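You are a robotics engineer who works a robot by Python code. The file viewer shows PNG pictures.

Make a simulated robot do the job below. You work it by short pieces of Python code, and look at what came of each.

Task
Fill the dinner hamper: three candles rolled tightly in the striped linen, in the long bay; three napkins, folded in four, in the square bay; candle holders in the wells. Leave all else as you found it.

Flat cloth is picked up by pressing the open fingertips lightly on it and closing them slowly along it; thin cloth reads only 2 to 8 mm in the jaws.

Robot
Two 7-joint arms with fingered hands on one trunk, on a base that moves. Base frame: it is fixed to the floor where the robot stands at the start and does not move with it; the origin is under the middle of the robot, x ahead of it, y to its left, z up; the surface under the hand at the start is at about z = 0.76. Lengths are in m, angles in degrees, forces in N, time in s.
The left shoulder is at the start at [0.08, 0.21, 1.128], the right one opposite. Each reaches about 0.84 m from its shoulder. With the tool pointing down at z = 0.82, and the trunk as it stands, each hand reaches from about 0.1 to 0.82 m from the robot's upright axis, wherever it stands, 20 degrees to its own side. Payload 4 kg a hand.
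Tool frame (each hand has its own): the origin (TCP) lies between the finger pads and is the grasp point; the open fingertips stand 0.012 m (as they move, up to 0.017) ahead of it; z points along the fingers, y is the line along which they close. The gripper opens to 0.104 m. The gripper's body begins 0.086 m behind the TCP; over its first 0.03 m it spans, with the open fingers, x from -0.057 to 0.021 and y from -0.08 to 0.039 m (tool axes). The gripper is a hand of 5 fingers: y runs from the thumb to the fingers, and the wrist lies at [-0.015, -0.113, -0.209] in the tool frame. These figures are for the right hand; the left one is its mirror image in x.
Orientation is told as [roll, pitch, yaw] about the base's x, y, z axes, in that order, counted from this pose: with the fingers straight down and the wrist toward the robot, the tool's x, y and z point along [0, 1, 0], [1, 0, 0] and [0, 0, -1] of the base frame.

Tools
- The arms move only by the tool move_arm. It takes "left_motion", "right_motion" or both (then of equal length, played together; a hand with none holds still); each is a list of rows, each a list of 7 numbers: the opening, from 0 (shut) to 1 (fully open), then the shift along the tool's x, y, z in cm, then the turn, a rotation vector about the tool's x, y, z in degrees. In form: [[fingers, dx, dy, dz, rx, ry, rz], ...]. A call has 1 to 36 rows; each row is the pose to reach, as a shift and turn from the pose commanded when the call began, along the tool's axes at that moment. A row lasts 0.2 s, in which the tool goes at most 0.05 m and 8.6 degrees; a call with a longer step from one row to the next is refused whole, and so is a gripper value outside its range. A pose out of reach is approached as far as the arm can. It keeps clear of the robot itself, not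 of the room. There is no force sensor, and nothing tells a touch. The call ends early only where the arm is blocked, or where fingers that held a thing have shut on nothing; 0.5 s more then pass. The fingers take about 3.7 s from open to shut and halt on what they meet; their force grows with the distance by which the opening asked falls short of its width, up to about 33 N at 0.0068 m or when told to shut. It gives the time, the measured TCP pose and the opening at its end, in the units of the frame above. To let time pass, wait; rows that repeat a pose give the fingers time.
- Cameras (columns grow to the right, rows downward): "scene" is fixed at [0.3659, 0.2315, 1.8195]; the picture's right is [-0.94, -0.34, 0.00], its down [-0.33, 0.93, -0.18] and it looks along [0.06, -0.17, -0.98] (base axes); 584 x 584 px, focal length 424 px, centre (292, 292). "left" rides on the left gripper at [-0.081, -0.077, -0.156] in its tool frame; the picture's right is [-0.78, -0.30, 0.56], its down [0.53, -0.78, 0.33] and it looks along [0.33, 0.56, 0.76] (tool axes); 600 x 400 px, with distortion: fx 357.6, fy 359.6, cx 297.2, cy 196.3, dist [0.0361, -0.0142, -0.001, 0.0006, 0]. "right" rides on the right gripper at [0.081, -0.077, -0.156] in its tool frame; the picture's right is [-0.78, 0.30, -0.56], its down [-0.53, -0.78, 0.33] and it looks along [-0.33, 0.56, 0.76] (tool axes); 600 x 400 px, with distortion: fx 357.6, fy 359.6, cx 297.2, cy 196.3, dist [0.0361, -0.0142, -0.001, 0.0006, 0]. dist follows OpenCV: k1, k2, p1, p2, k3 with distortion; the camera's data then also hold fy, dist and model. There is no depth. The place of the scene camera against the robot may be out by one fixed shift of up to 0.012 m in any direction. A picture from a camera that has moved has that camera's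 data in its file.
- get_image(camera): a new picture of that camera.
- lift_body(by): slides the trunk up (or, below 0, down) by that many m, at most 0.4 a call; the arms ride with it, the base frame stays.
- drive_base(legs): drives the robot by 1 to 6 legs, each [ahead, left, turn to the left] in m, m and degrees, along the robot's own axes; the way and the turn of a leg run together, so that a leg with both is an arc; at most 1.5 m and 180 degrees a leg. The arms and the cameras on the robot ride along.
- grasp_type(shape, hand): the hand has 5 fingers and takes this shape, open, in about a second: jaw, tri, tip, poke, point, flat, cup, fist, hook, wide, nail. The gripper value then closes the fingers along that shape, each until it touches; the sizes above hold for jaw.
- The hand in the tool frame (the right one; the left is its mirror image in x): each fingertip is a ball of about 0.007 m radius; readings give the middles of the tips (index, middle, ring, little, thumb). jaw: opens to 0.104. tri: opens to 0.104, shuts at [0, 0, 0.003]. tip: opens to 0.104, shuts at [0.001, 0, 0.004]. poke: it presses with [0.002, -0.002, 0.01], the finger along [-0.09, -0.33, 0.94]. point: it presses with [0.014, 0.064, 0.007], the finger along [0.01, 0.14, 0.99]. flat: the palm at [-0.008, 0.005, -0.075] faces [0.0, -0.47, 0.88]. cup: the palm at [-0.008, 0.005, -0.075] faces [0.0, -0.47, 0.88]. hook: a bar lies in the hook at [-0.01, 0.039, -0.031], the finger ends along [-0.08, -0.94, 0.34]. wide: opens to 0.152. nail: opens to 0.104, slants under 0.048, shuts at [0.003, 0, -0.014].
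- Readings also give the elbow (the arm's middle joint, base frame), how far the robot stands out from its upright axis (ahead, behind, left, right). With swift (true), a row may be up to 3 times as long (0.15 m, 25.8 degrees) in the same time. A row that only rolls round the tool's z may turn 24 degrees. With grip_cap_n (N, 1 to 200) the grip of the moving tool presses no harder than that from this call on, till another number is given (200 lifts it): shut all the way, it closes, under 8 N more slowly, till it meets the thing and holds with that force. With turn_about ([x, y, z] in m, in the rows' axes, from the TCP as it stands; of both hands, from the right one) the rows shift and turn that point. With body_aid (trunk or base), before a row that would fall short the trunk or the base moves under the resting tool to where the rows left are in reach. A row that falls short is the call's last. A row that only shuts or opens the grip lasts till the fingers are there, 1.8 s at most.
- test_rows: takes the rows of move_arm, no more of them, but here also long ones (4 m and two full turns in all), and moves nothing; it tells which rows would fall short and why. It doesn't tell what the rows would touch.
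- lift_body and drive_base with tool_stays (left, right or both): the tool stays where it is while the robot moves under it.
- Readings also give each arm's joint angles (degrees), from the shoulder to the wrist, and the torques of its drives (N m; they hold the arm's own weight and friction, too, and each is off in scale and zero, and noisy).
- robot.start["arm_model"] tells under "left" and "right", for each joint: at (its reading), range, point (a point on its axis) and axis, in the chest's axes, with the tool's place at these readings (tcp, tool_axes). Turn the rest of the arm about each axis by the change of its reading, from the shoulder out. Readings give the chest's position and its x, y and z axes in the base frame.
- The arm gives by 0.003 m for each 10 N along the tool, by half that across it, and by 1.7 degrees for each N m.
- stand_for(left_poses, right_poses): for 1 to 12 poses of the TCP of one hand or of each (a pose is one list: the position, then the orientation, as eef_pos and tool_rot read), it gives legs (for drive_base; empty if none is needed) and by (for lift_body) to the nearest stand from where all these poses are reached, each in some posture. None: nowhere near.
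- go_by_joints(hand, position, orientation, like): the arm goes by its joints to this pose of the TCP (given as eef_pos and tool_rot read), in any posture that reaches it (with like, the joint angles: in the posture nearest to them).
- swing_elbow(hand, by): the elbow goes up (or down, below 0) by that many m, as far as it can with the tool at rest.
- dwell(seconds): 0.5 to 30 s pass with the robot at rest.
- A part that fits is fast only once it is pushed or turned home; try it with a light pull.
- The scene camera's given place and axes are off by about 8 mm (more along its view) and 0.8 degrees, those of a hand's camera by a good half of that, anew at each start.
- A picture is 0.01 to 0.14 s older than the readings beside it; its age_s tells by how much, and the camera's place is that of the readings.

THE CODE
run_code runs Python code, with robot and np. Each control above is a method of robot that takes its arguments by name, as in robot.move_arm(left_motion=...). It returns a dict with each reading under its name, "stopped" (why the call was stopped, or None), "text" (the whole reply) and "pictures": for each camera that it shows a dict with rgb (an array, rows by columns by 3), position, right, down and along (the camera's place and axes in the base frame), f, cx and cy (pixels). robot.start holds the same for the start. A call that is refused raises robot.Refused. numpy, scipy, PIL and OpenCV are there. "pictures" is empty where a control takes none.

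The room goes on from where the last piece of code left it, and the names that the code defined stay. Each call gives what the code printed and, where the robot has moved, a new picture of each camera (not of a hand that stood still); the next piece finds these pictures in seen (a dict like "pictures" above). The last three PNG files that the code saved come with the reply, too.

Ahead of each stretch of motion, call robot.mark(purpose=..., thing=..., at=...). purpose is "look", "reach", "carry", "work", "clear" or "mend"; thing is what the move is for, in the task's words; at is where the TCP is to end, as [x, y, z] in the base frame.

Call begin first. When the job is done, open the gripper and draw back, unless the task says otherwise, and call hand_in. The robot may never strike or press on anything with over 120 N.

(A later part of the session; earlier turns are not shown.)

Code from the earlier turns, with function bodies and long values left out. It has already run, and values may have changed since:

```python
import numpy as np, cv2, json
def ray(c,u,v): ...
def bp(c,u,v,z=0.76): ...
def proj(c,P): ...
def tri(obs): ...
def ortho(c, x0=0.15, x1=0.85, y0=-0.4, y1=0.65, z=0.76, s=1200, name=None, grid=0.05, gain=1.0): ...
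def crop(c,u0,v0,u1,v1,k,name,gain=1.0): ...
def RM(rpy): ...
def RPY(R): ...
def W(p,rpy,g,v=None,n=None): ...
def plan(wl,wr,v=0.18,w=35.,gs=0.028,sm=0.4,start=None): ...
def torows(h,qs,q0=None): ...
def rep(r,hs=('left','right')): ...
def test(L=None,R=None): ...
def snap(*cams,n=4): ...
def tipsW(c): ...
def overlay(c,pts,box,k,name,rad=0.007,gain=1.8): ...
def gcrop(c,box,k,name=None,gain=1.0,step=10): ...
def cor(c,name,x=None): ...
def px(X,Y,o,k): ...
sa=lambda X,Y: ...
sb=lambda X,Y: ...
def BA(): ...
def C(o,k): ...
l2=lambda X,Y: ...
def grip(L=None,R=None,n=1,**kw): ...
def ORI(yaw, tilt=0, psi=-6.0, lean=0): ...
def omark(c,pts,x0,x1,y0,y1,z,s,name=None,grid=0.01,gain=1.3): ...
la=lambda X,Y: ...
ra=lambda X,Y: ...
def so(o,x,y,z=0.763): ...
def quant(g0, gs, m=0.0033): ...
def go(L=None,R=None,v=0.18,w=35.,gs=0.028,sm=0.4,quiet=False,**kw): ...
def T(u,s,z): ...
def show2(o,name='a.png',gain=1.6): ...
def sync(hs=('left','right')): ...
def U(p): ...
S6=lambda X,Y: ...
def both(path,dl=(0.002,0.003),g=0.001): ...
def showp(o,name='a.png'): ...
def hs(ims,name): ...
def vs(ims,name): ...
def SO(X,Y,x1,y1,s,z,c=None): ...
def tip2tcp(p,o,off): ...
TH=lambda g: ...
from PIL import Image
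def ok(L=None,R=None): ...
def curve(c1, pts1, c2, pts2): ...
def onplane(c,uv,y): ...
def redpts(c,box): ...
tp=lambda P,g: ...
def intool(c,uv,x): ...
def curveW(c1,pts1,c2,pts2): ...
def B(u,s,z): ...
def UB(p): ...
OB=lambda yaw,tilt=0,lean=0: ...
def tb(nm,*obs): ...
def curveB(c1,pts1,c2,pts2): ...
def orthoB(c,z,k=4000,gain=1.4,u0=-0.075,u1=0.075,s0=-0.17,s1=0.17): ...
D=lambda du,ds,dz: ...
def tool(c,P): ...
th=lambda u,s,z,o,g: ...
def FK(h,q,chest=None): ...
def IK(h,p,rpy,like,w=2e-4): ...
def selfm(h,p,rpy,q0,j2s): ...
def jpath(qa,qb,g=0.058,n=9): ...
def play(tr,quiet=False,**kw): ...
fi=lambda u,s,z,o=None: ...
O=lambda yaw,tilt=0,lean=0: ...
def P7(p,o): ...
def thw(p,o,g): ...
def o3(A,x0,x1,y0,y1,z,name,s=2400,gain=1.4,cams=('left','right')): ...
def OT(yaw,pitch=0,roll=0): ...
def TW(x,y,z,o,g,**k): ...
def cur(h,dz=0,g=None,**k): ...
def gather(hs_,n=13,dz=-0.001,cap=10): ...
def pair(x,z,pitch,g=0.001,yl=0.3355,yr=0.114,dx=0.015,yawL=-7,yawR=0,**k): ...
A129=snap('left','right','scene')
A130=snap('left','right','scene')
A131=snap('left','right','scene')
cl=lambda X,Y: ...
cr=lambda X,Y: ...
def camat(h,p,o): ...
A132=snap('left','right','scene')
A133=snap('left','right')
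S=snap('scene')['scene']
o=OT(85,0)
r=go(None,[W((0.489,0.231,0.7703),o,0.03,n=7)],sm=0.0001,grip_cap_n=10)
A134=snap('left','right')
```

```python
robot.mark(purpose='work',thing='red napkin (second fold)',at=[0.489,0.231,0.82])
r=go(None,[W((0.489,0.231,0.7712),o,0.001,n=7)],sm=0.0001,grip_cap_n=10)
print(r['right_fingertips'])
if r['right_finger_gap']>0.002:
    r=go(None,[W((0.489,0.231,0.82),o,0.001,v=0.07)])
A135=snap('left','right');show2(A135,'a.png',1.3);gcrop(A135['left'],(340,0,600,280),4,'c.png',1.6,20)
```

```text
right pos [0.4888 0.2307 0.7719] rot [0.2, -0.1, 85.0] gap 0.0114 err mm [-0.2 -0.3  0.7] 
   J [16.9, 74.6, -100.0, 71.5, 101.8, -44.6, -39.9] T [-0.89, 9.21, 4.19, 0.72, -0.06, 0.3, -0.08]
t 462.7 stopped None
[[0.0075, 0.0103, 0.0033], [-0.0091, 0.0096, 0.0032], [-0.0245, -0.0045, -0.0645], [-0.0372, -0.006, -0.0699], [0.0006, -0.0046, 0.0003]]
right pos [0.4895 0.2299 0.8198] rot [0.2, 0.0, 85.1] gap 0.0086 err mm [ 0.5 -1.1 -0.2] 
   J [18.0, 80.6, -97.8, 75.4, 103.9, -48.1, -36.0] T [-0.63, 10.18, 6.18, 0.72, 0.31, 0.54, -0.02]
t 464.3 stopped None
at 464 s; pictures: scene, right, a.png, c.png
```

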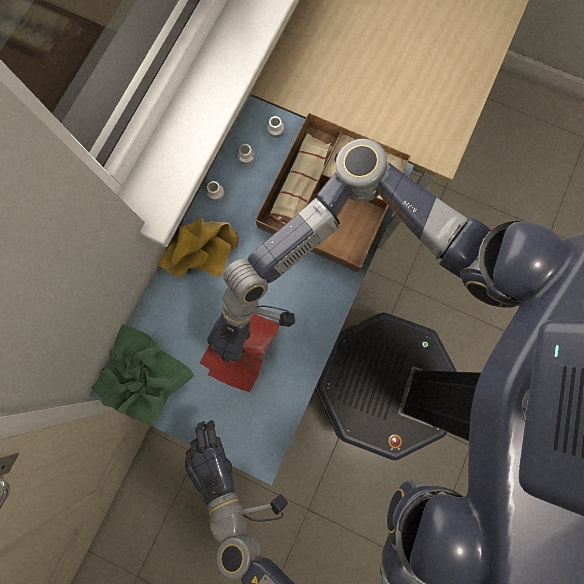

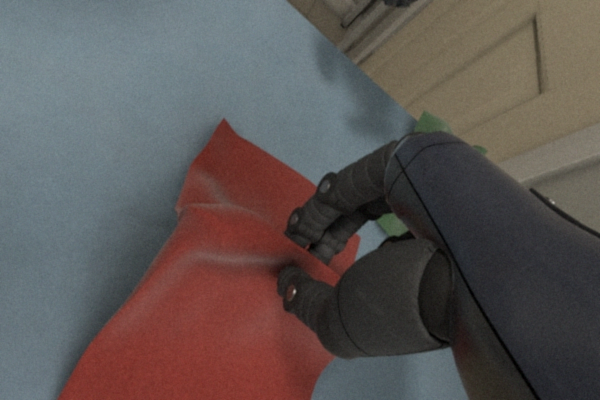

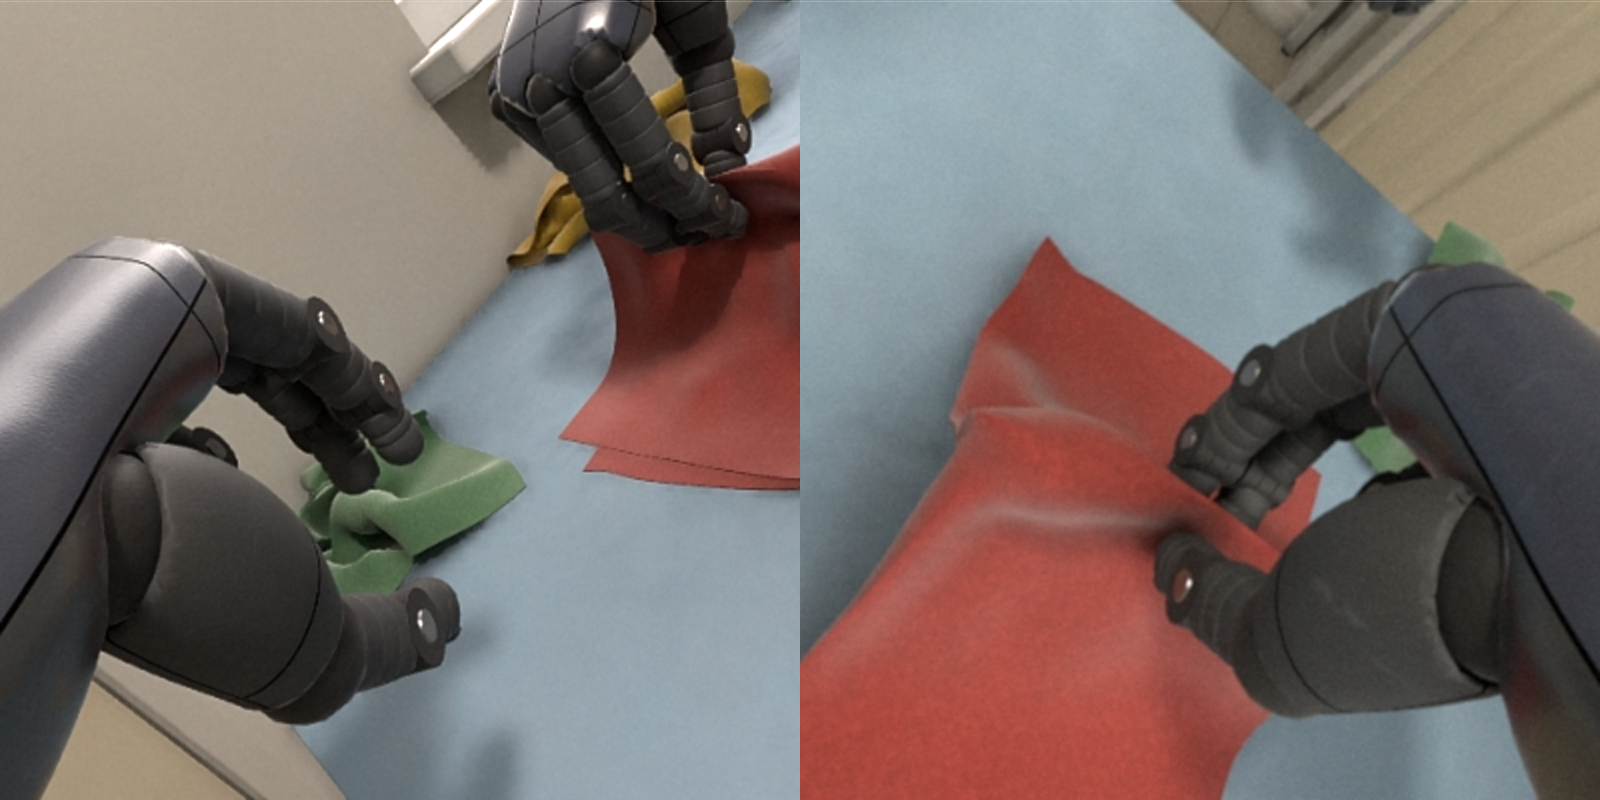

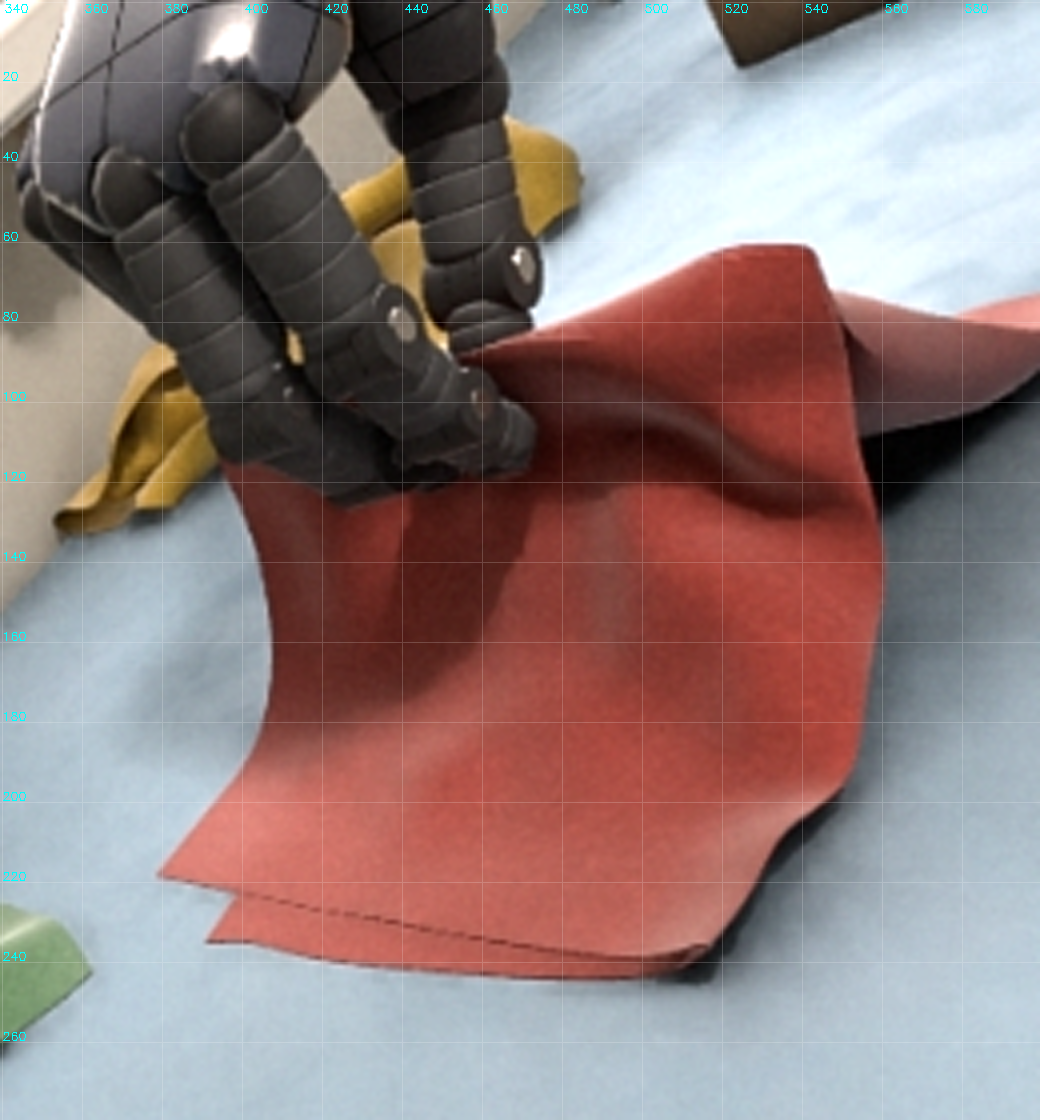

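```python
robot.mark(purpose='work',thing='red napkin (second fold)',at=[0.485,0.215,0.905])
r=go(None,[W((0.487,0.222,0.905),o,0.001,v=0.09)])
A136=snap('left','right','scene');show2(A136,'a.png',1.3);gcrop(A136['left'],(300,0,600,280),4,'c.png',1.6,20)
```

```text
right pos [0.4874 0.2211 0.9052] rot [0.1, 0.0, 85.1] gap 0.0086 err mm [ 0.4 -0.9  0.2] 
   J [20.5, 90.0, -92.0, 79.7, 109.1, -55.3, -32.1] T [-0.72, 9.86, 6.59, -0.65, 0.34, 0.55, -0.07]
t 466.1 stopped None
at 467 s; pictures: scene, right, a.png, c.png
```

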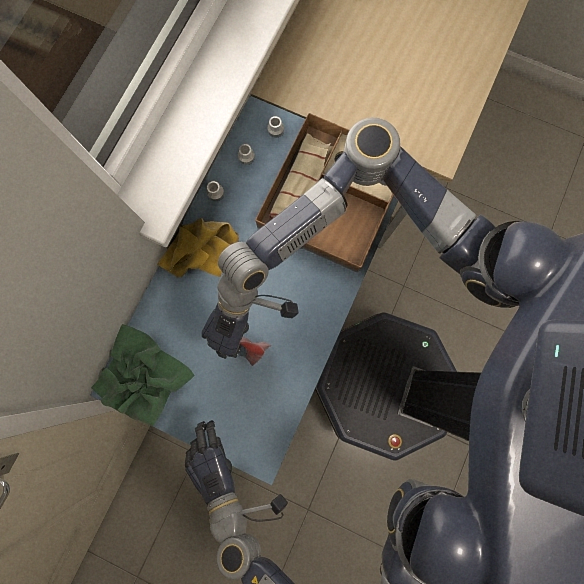

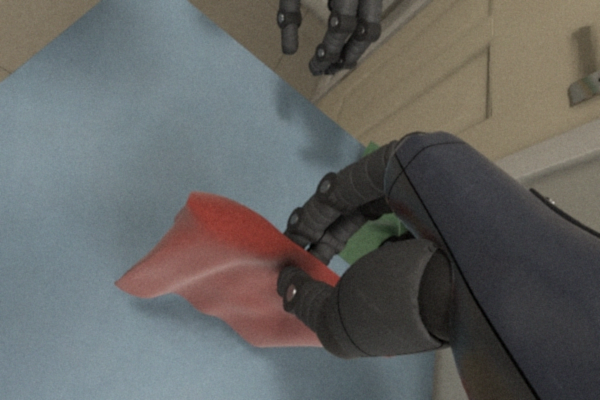

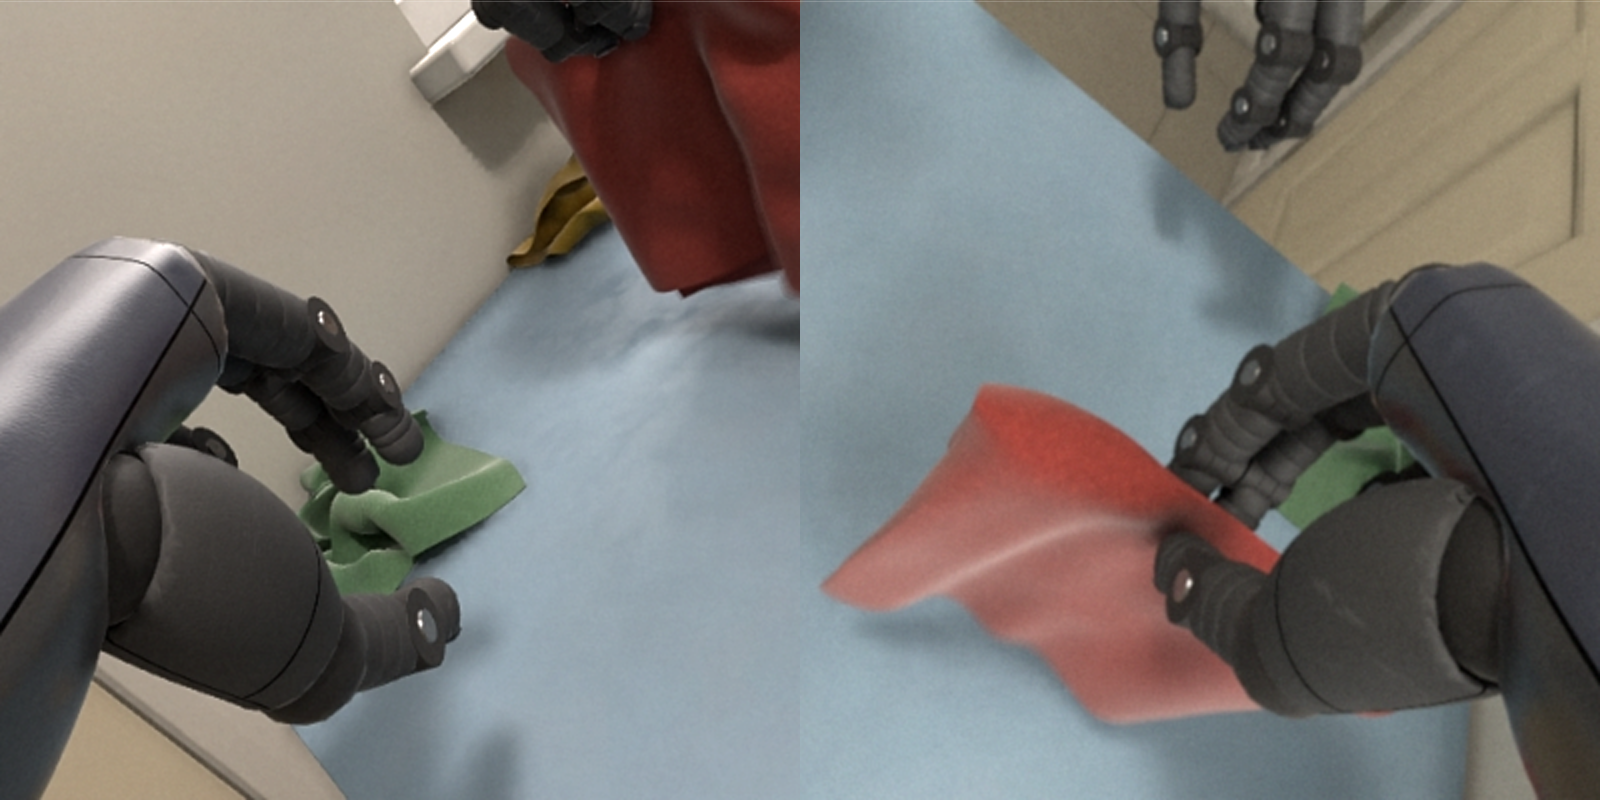

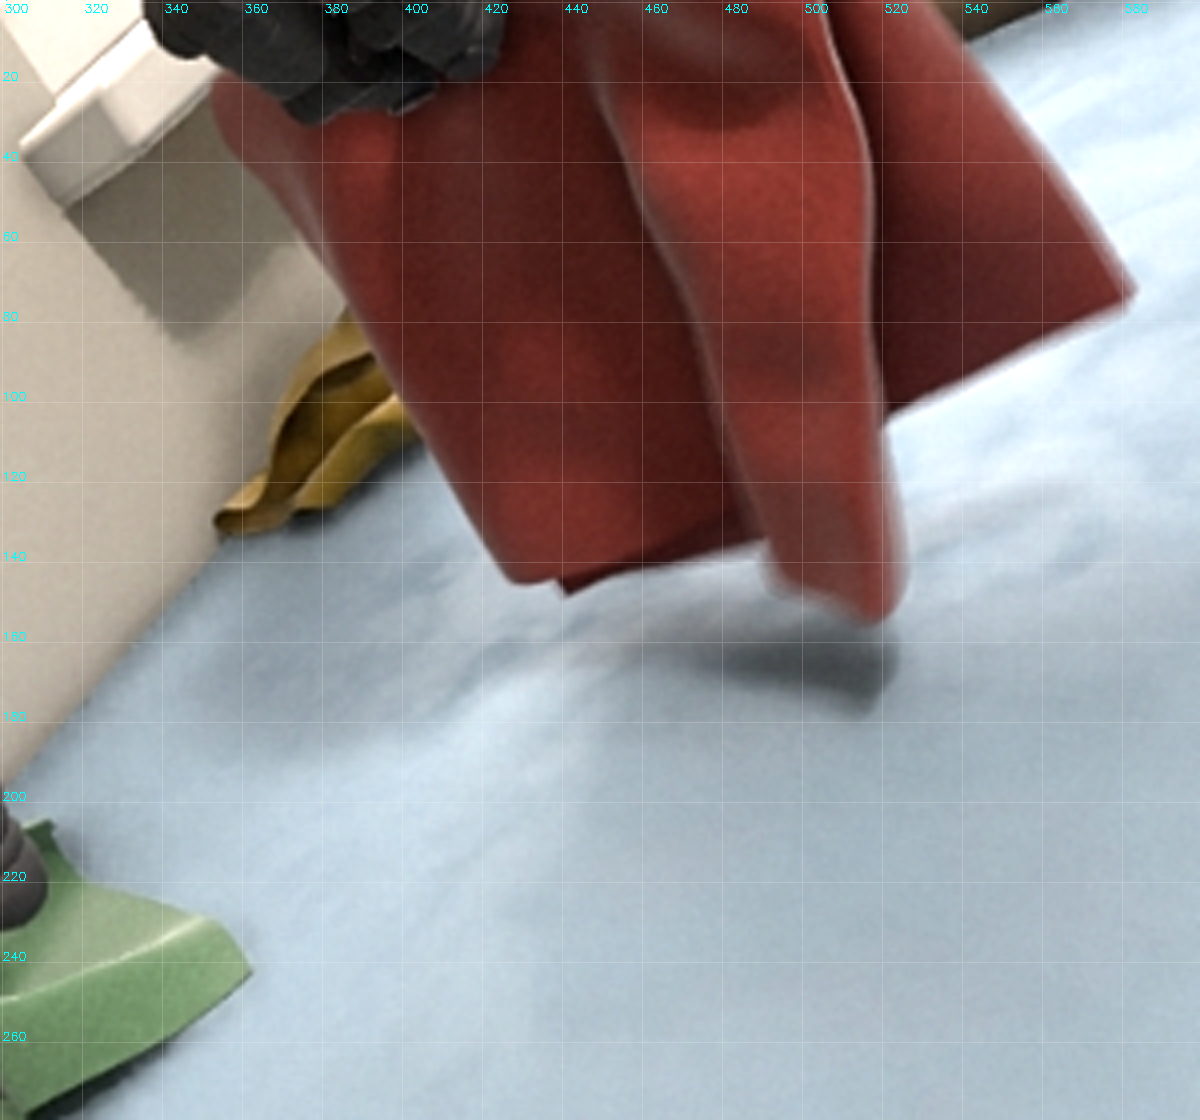

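```python
Rw=[W((0.40,0.09,0.902),OT(85.3,-5),0.001),W((0.372,0.01,0.898),OT(85.3,-10),0.001),W((0.367,-0.06,0.885),OT(85.3,-16),0.001,v=0.12),W((0.362,-0.125,0.848),OT(85.3,-22),0.001,v=0.09)]
print(ok(None,Rw+[W((0.356,-0.19,0.788),OT(85.3,-22),0.001)]))
robot.mark(purpose='carry',thing='red napkin to the square bay',at=[0.356,-0.19,0.788])
r=go(None,Rw,v=0.16,sm=0.6)
A137=snap('left','right','scene');gcrop(A137['right'],(0,0,600,400),2,'c.png',1.4,50);ortho(A137['scene'],0.24,0.6,-0.3,0.06,0.80,2400,'s.png',grid=0.02,gain=1.5)
```

```text
OK
right pos [ 0.362  -0.1267  0.8479] rot [0.1, -21.8, 85.3] gap 0.0086 err mm [ 0.  -1.7 -0.1] 
   J [89.9, 68.0, -92.9, 86.2, 127.1, -85.8, -92.3] T [-0.94, 8.08, 4.61, 1.11, 1.01, 0.01, -0.05]
t 472.4 stopped None
at 472 s; pictures: scene, right, c.png, s.png
```

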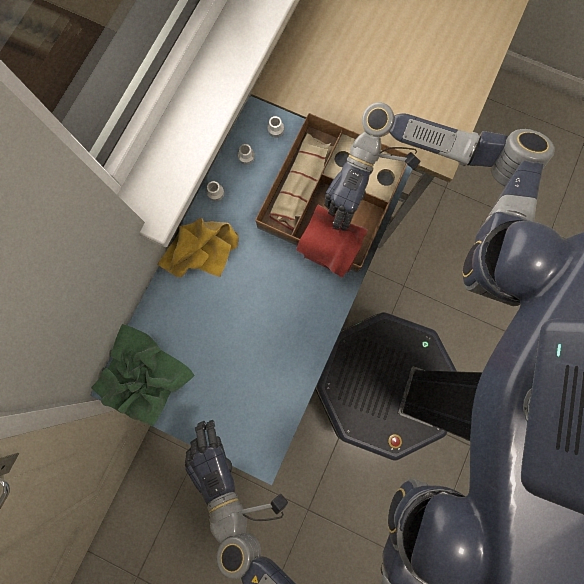

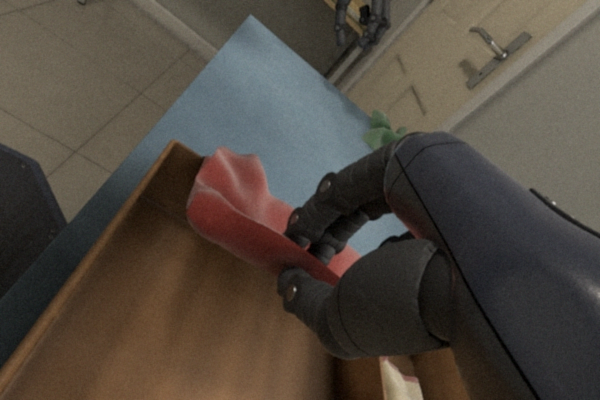

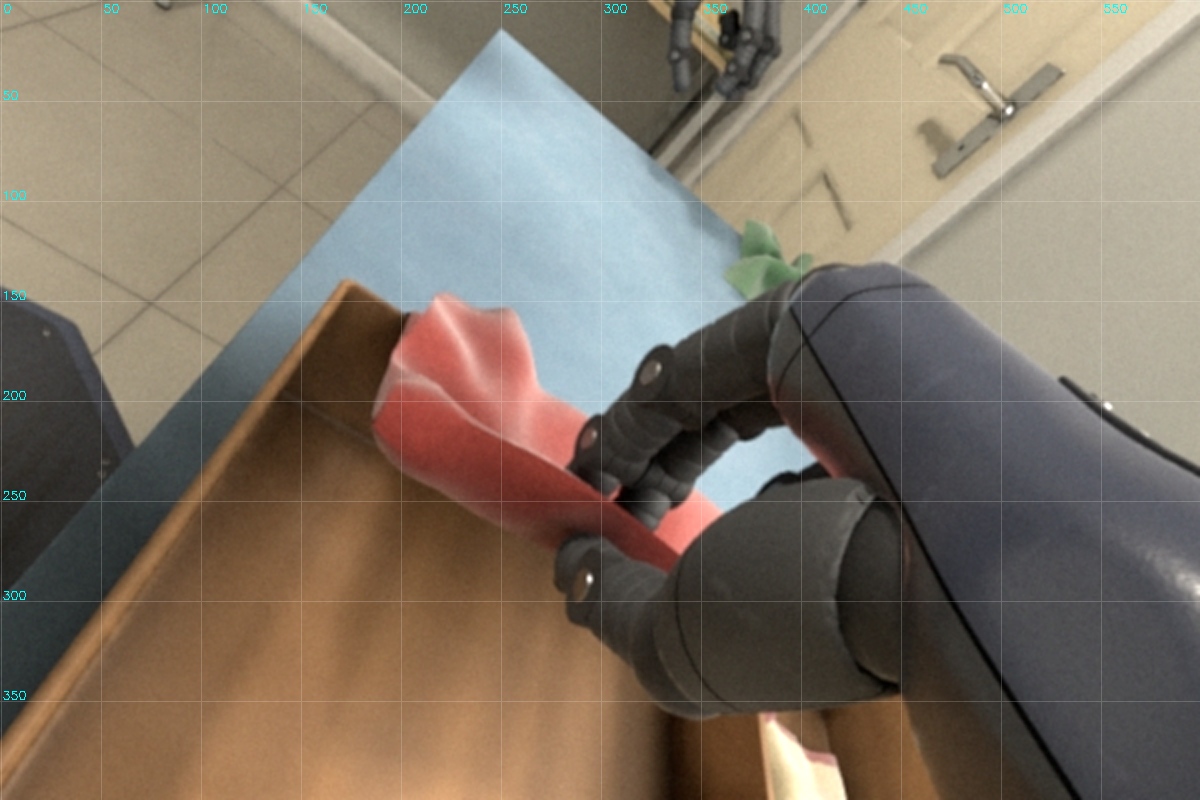

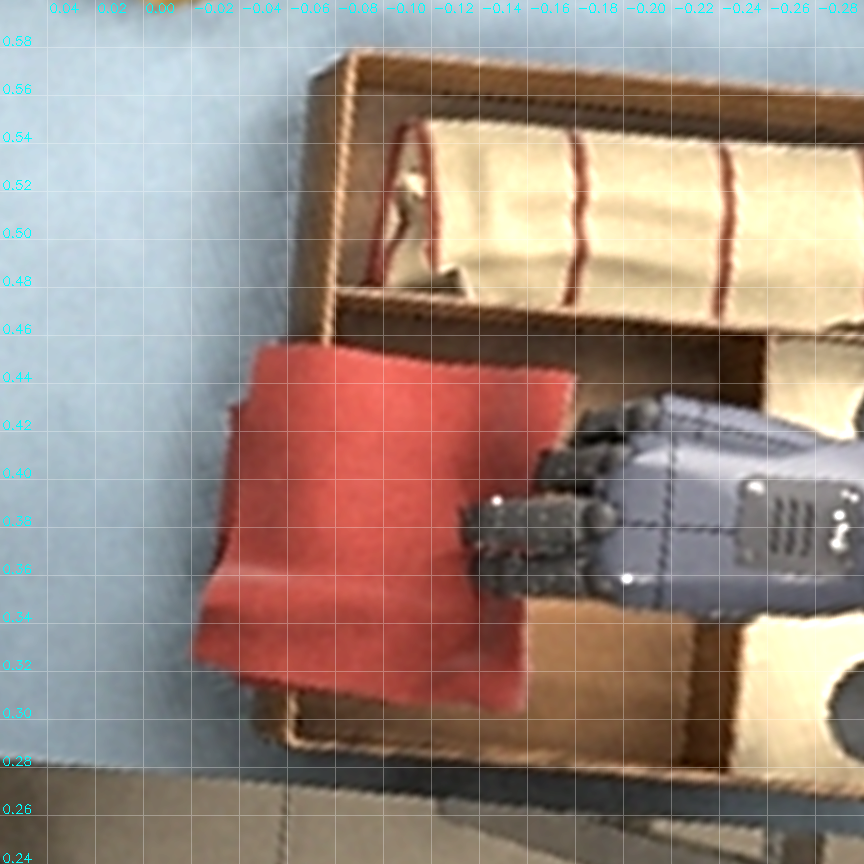

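```python
Rw=[W((0.3575,-0.185,0.822),OT(85.3,-22),0.001,v=0.07),W((0.3565,-0.194,0.802),OT(85.3,-22),0.001,v=0.05),W((0.357,-0.190,0.787),OT(85.3,-22),0.001,v=0.04)]
r=go(None,Rw,sm=0.3)
A138=snap('left','right','scene');gcrop(A138['right'],(0,0,600,400),2,'c.png',1.4,50);ortho(A138['scene'],0.24,0.6,-0.3,0.06,0.78,2400,'s.png',grid=0.02,gain=1.5)
```

```text
right pos [ 0.3568 -0.1916  0.7879] rot [0.1, -21.7, 85.3] gap 0.0086 err mm [-0.2 -1.6  0.9] 
   J [88.3, 64.6, -94.2, 68.6, 124.4, -93.1, -106.7] T [-0.17, 8.97, 4.21, 1.38, 0.25, -0.05, -0.01]
t 474.8 stopped None
at 475 s; pictures: scene, right, c.png, s.png
```

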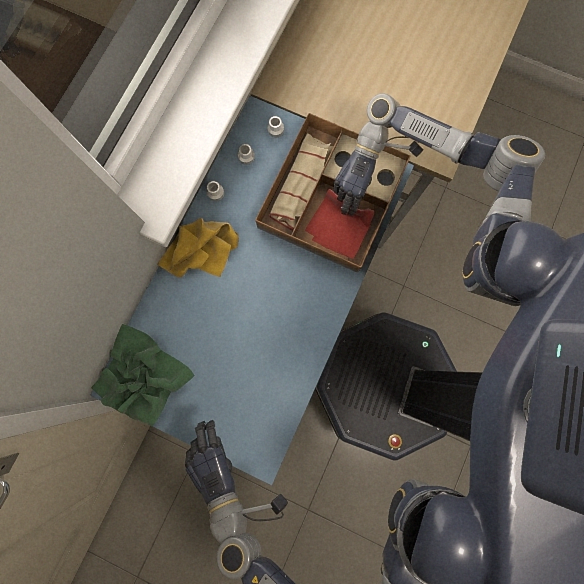

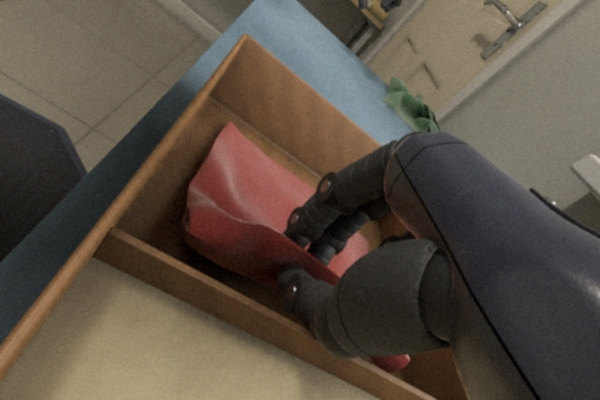

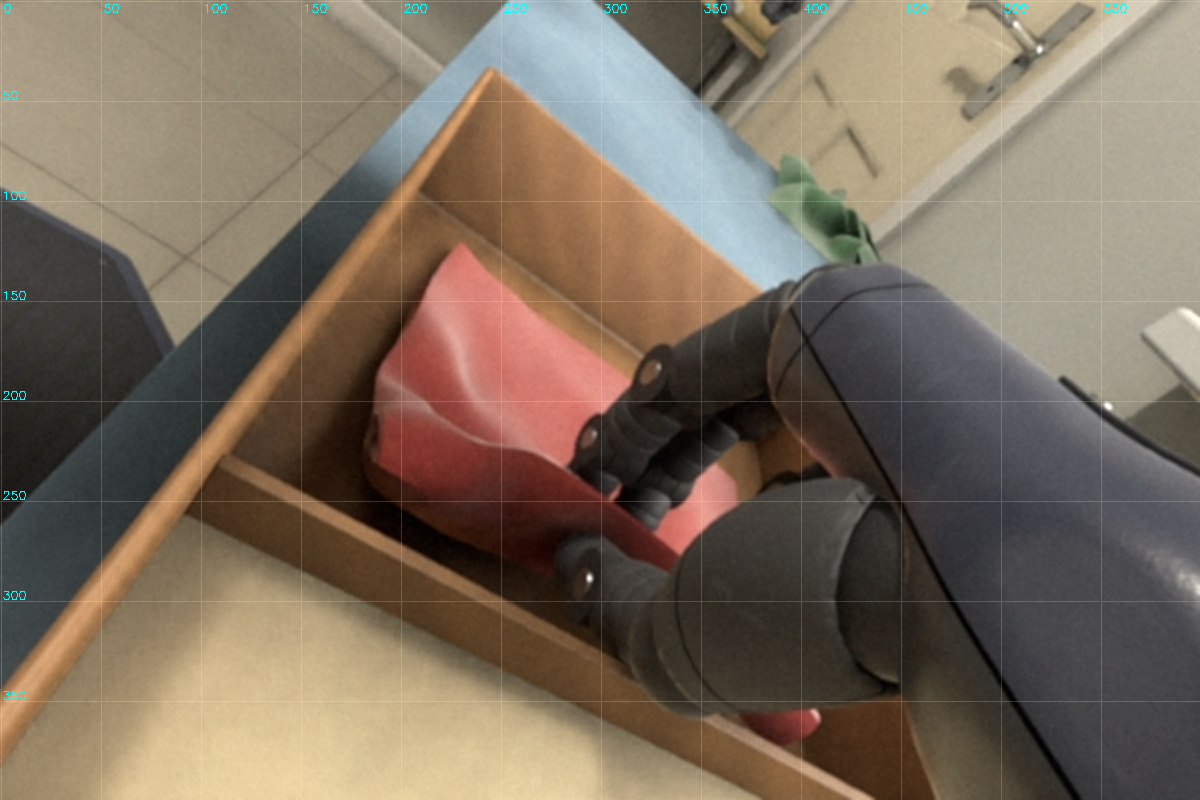

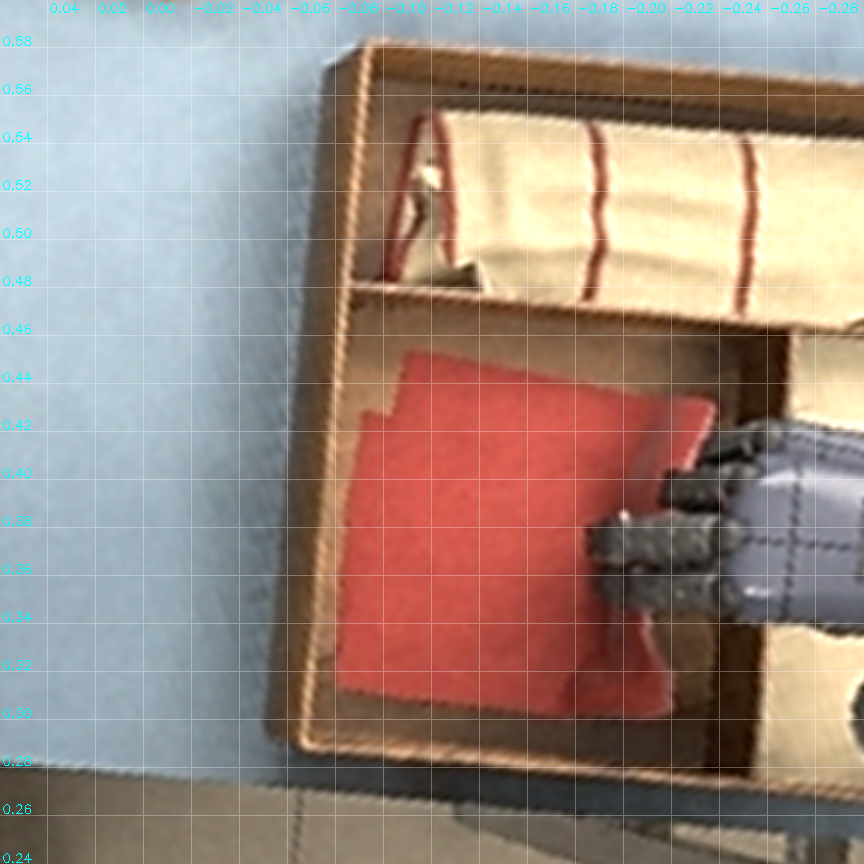

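```python
robot.mark(purpose='clear',thing='red napkin',at=[0.37,-0.16,0.87])
Rw=[W((0.3575,-0.182,0.790),OT(85.3,-19),0.024,n=5),W((0.358,-0.182,0.815),OT(85.3,-14),0.03,v=0.06),W((0.365,-0.17,0.865),OT(78,-12),0.03,v=0.12)]
r=go(None,Rw,sm=0.3)
A139=snap('left','right','scene');gcrop(A139['right'],(0,0,600,400),2,'c.png',1.4,50);ortho(A139['scene'],0.24,0.6,-0.3,0.06,0.78,2400,'s.png',grid=0.02,gain=1.5)
```

```text
right pos [ 0.3648 -0.1718  0.865 ] rot [-0.2, -11.8, 77.9] gap 0.0278 err mm [-0.2 -1.8  0. ] 
   J [93.0, 75.1, -91.2, 89.4, 123.8, -82.4, -85.4] T [-0.64, 8.13, 5.58, 0.8, 0.86, 0.02, 0.01]
t 477.5 stopped None
at 477 s; pictures: scene, right, c.png, s.png
```

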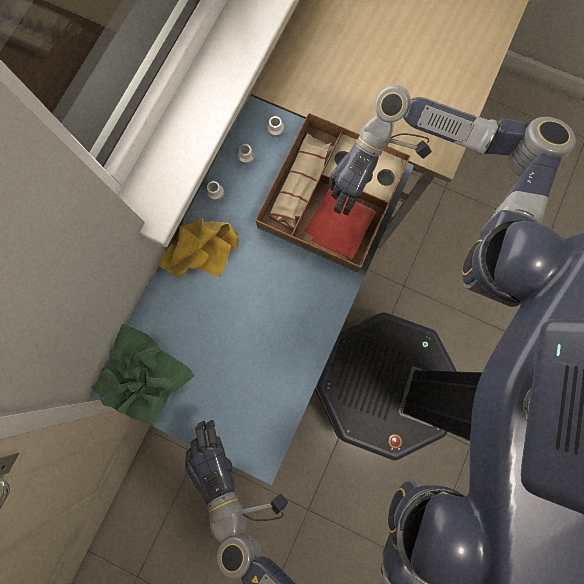

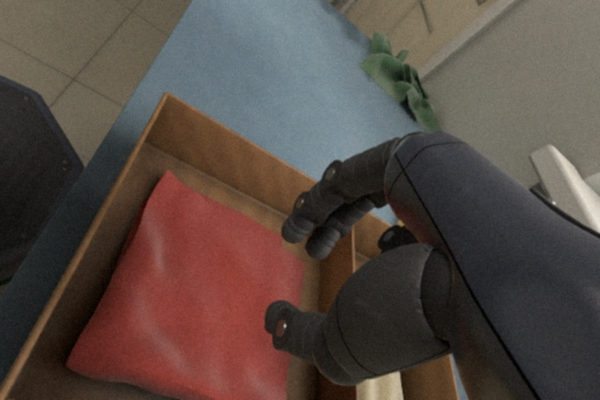

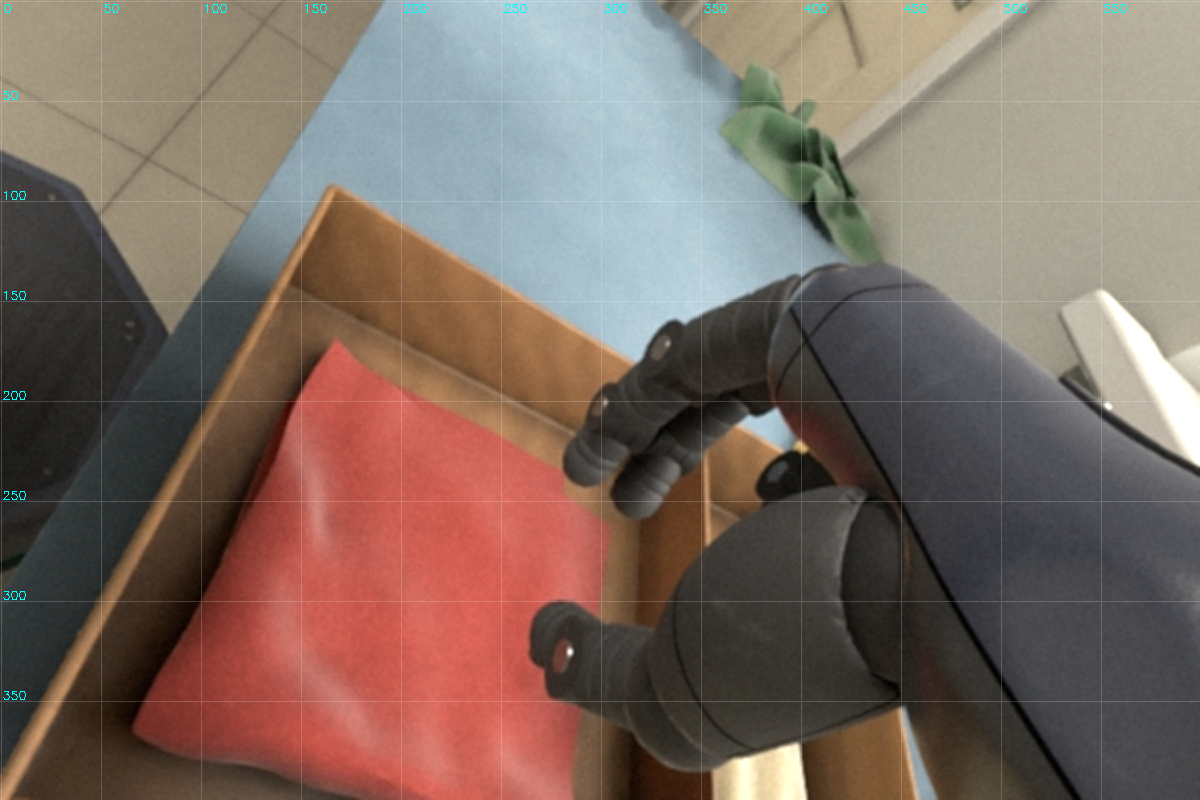

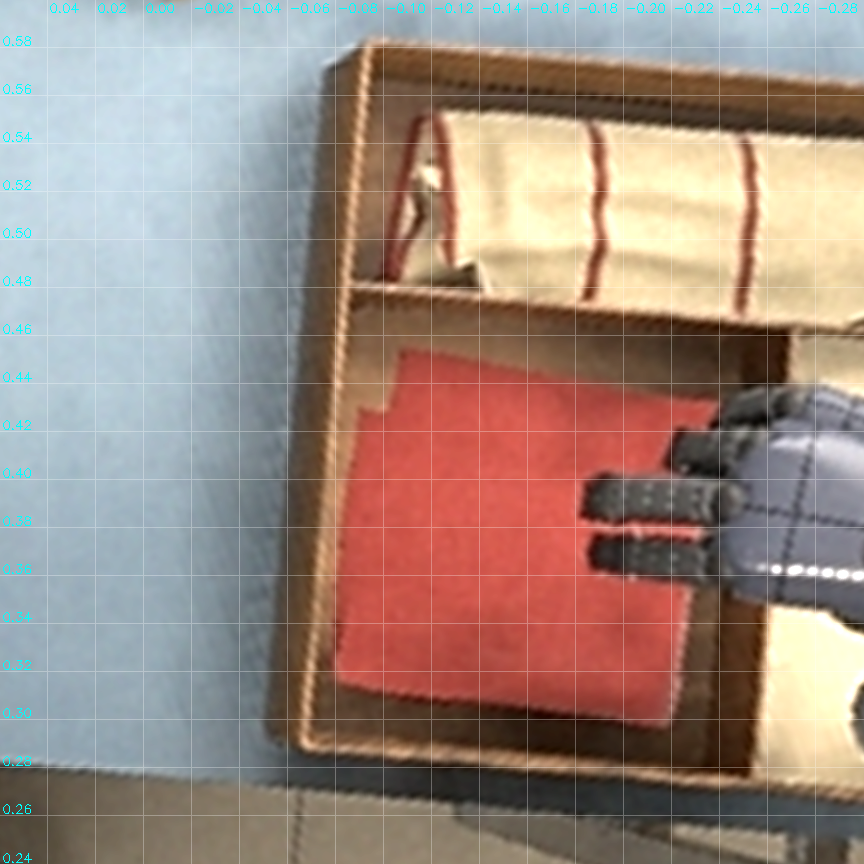

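```python
ortho(A139['scene'],0.54,0.84,0.22,0.54,0.765,3000,'s.png',grid=0.02,gain=2.0)
gcrop(A139['left'],(170,170,400,340),5,'c.png',1.6,20)
gcrop(A139['right'],(340,20,460,140),8,'d.png',1.6,10)
```

```text
at 477 s; pictures: s.png, c.png, d.png
```

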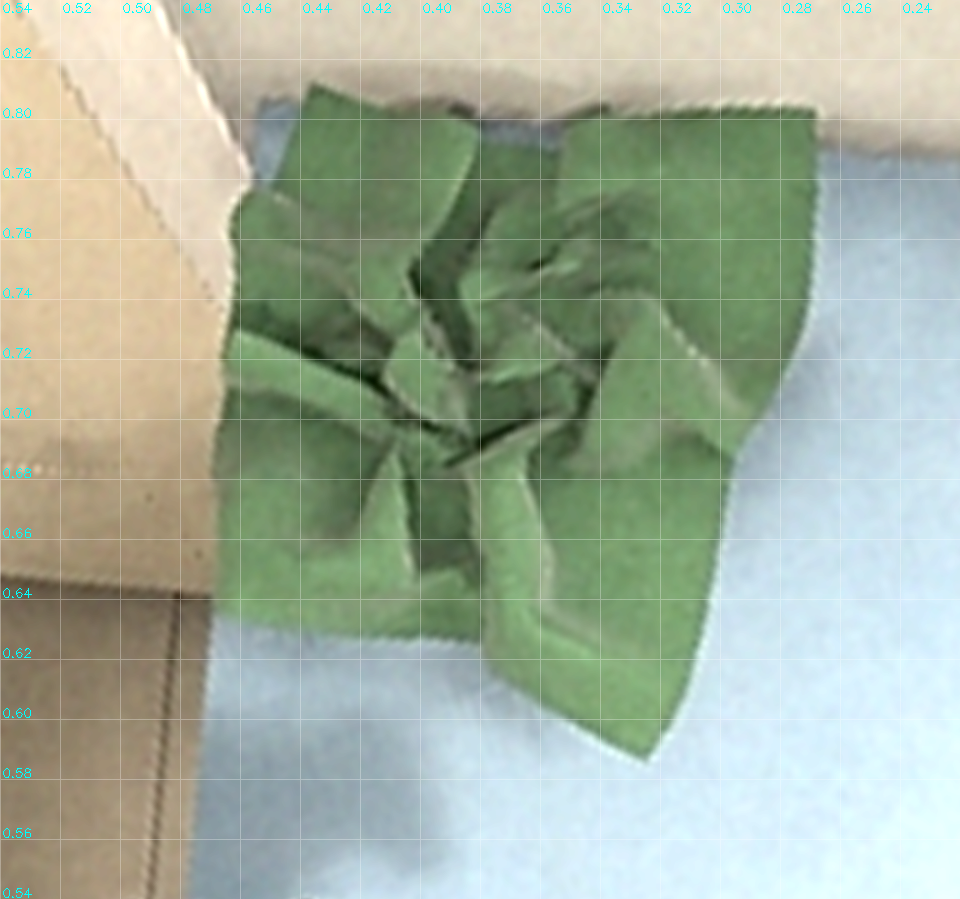

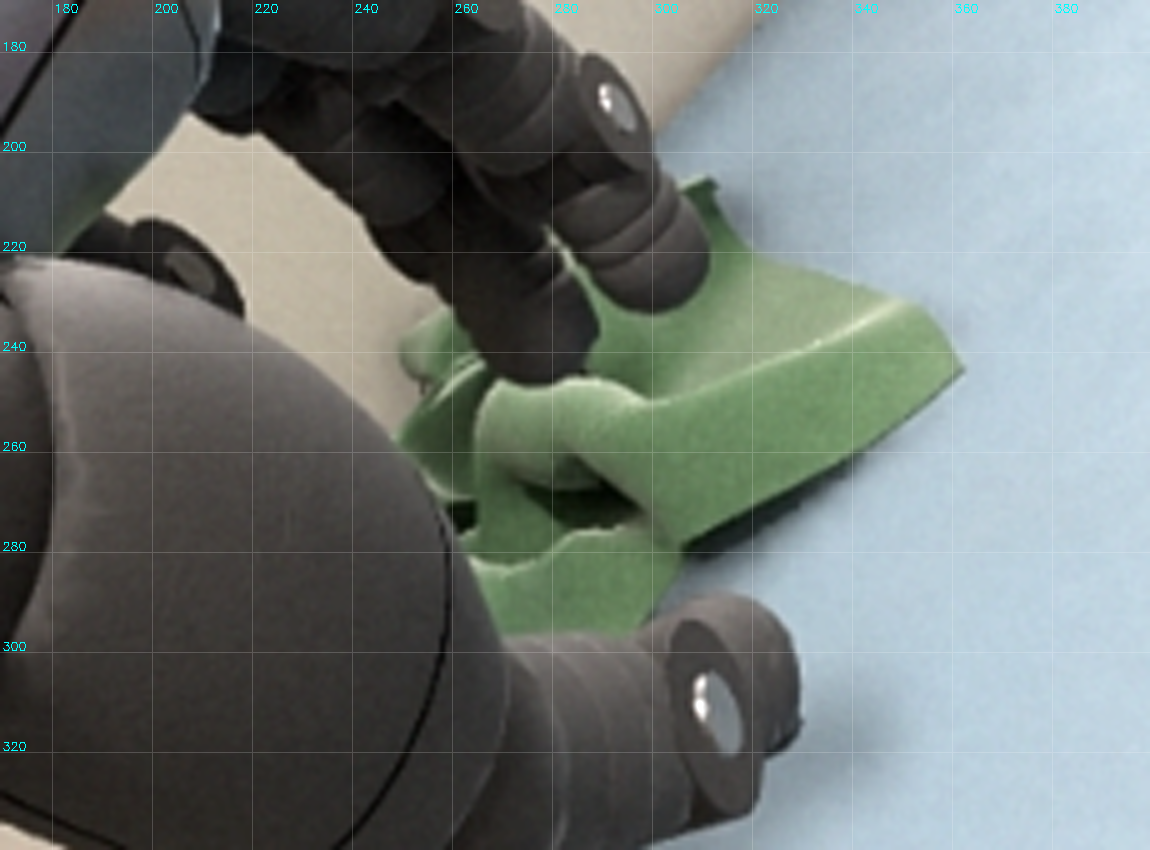

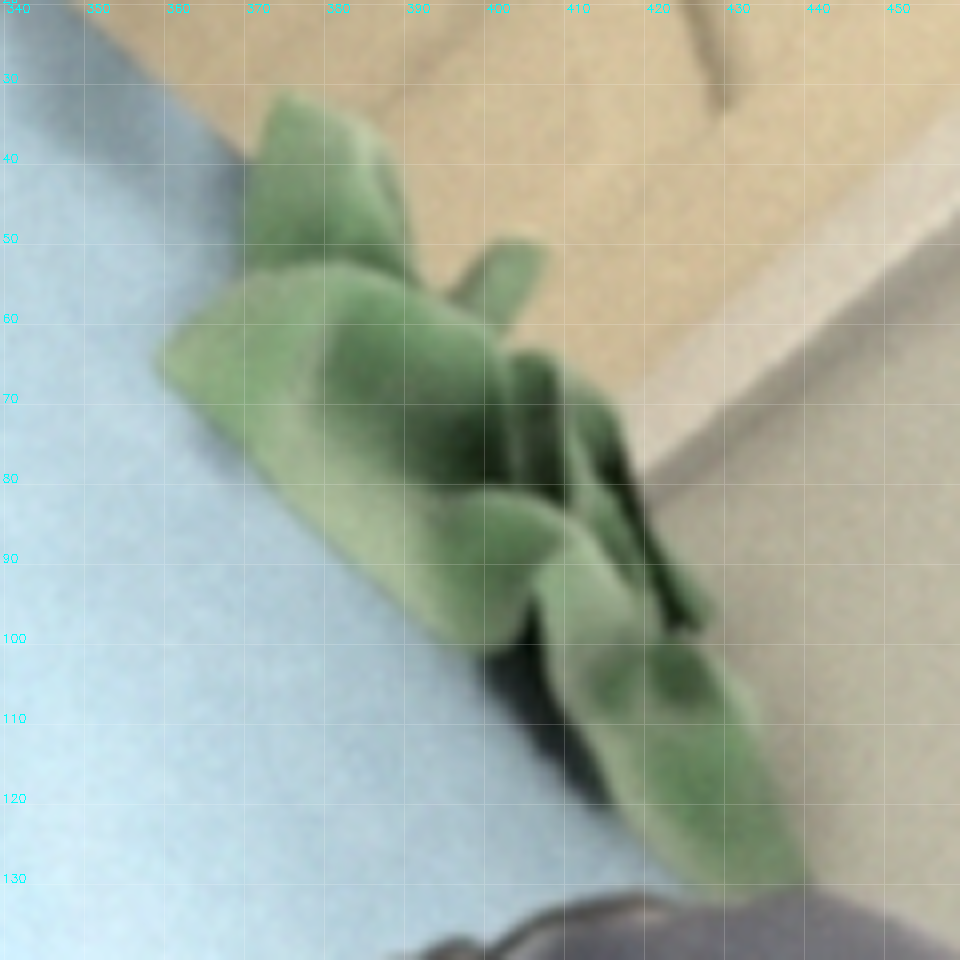

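```python
Image.fromarray(np.hstack([gcrop(A132['right'],(410,70,560,220),5,None,2.0,10),gcrop(A133['right'],(420,60,570,210),5,None,2.0,10)])).save('c.png')
gcrop(A139['scene'],(85,315,200,430),9,'d.png',2.0,10)
for k in (A130,A131,A129): pass
Image.fromarray(np.hstack([gcrop(A130['left'],(170,60,330,230),4,None,2.0,10),gcrop(A131['left'],(170,60,330,230),4,None,2.0,10)])).save('e.png')
```

```text
at 477 s; pictures: c.png, d.png, e.png
```

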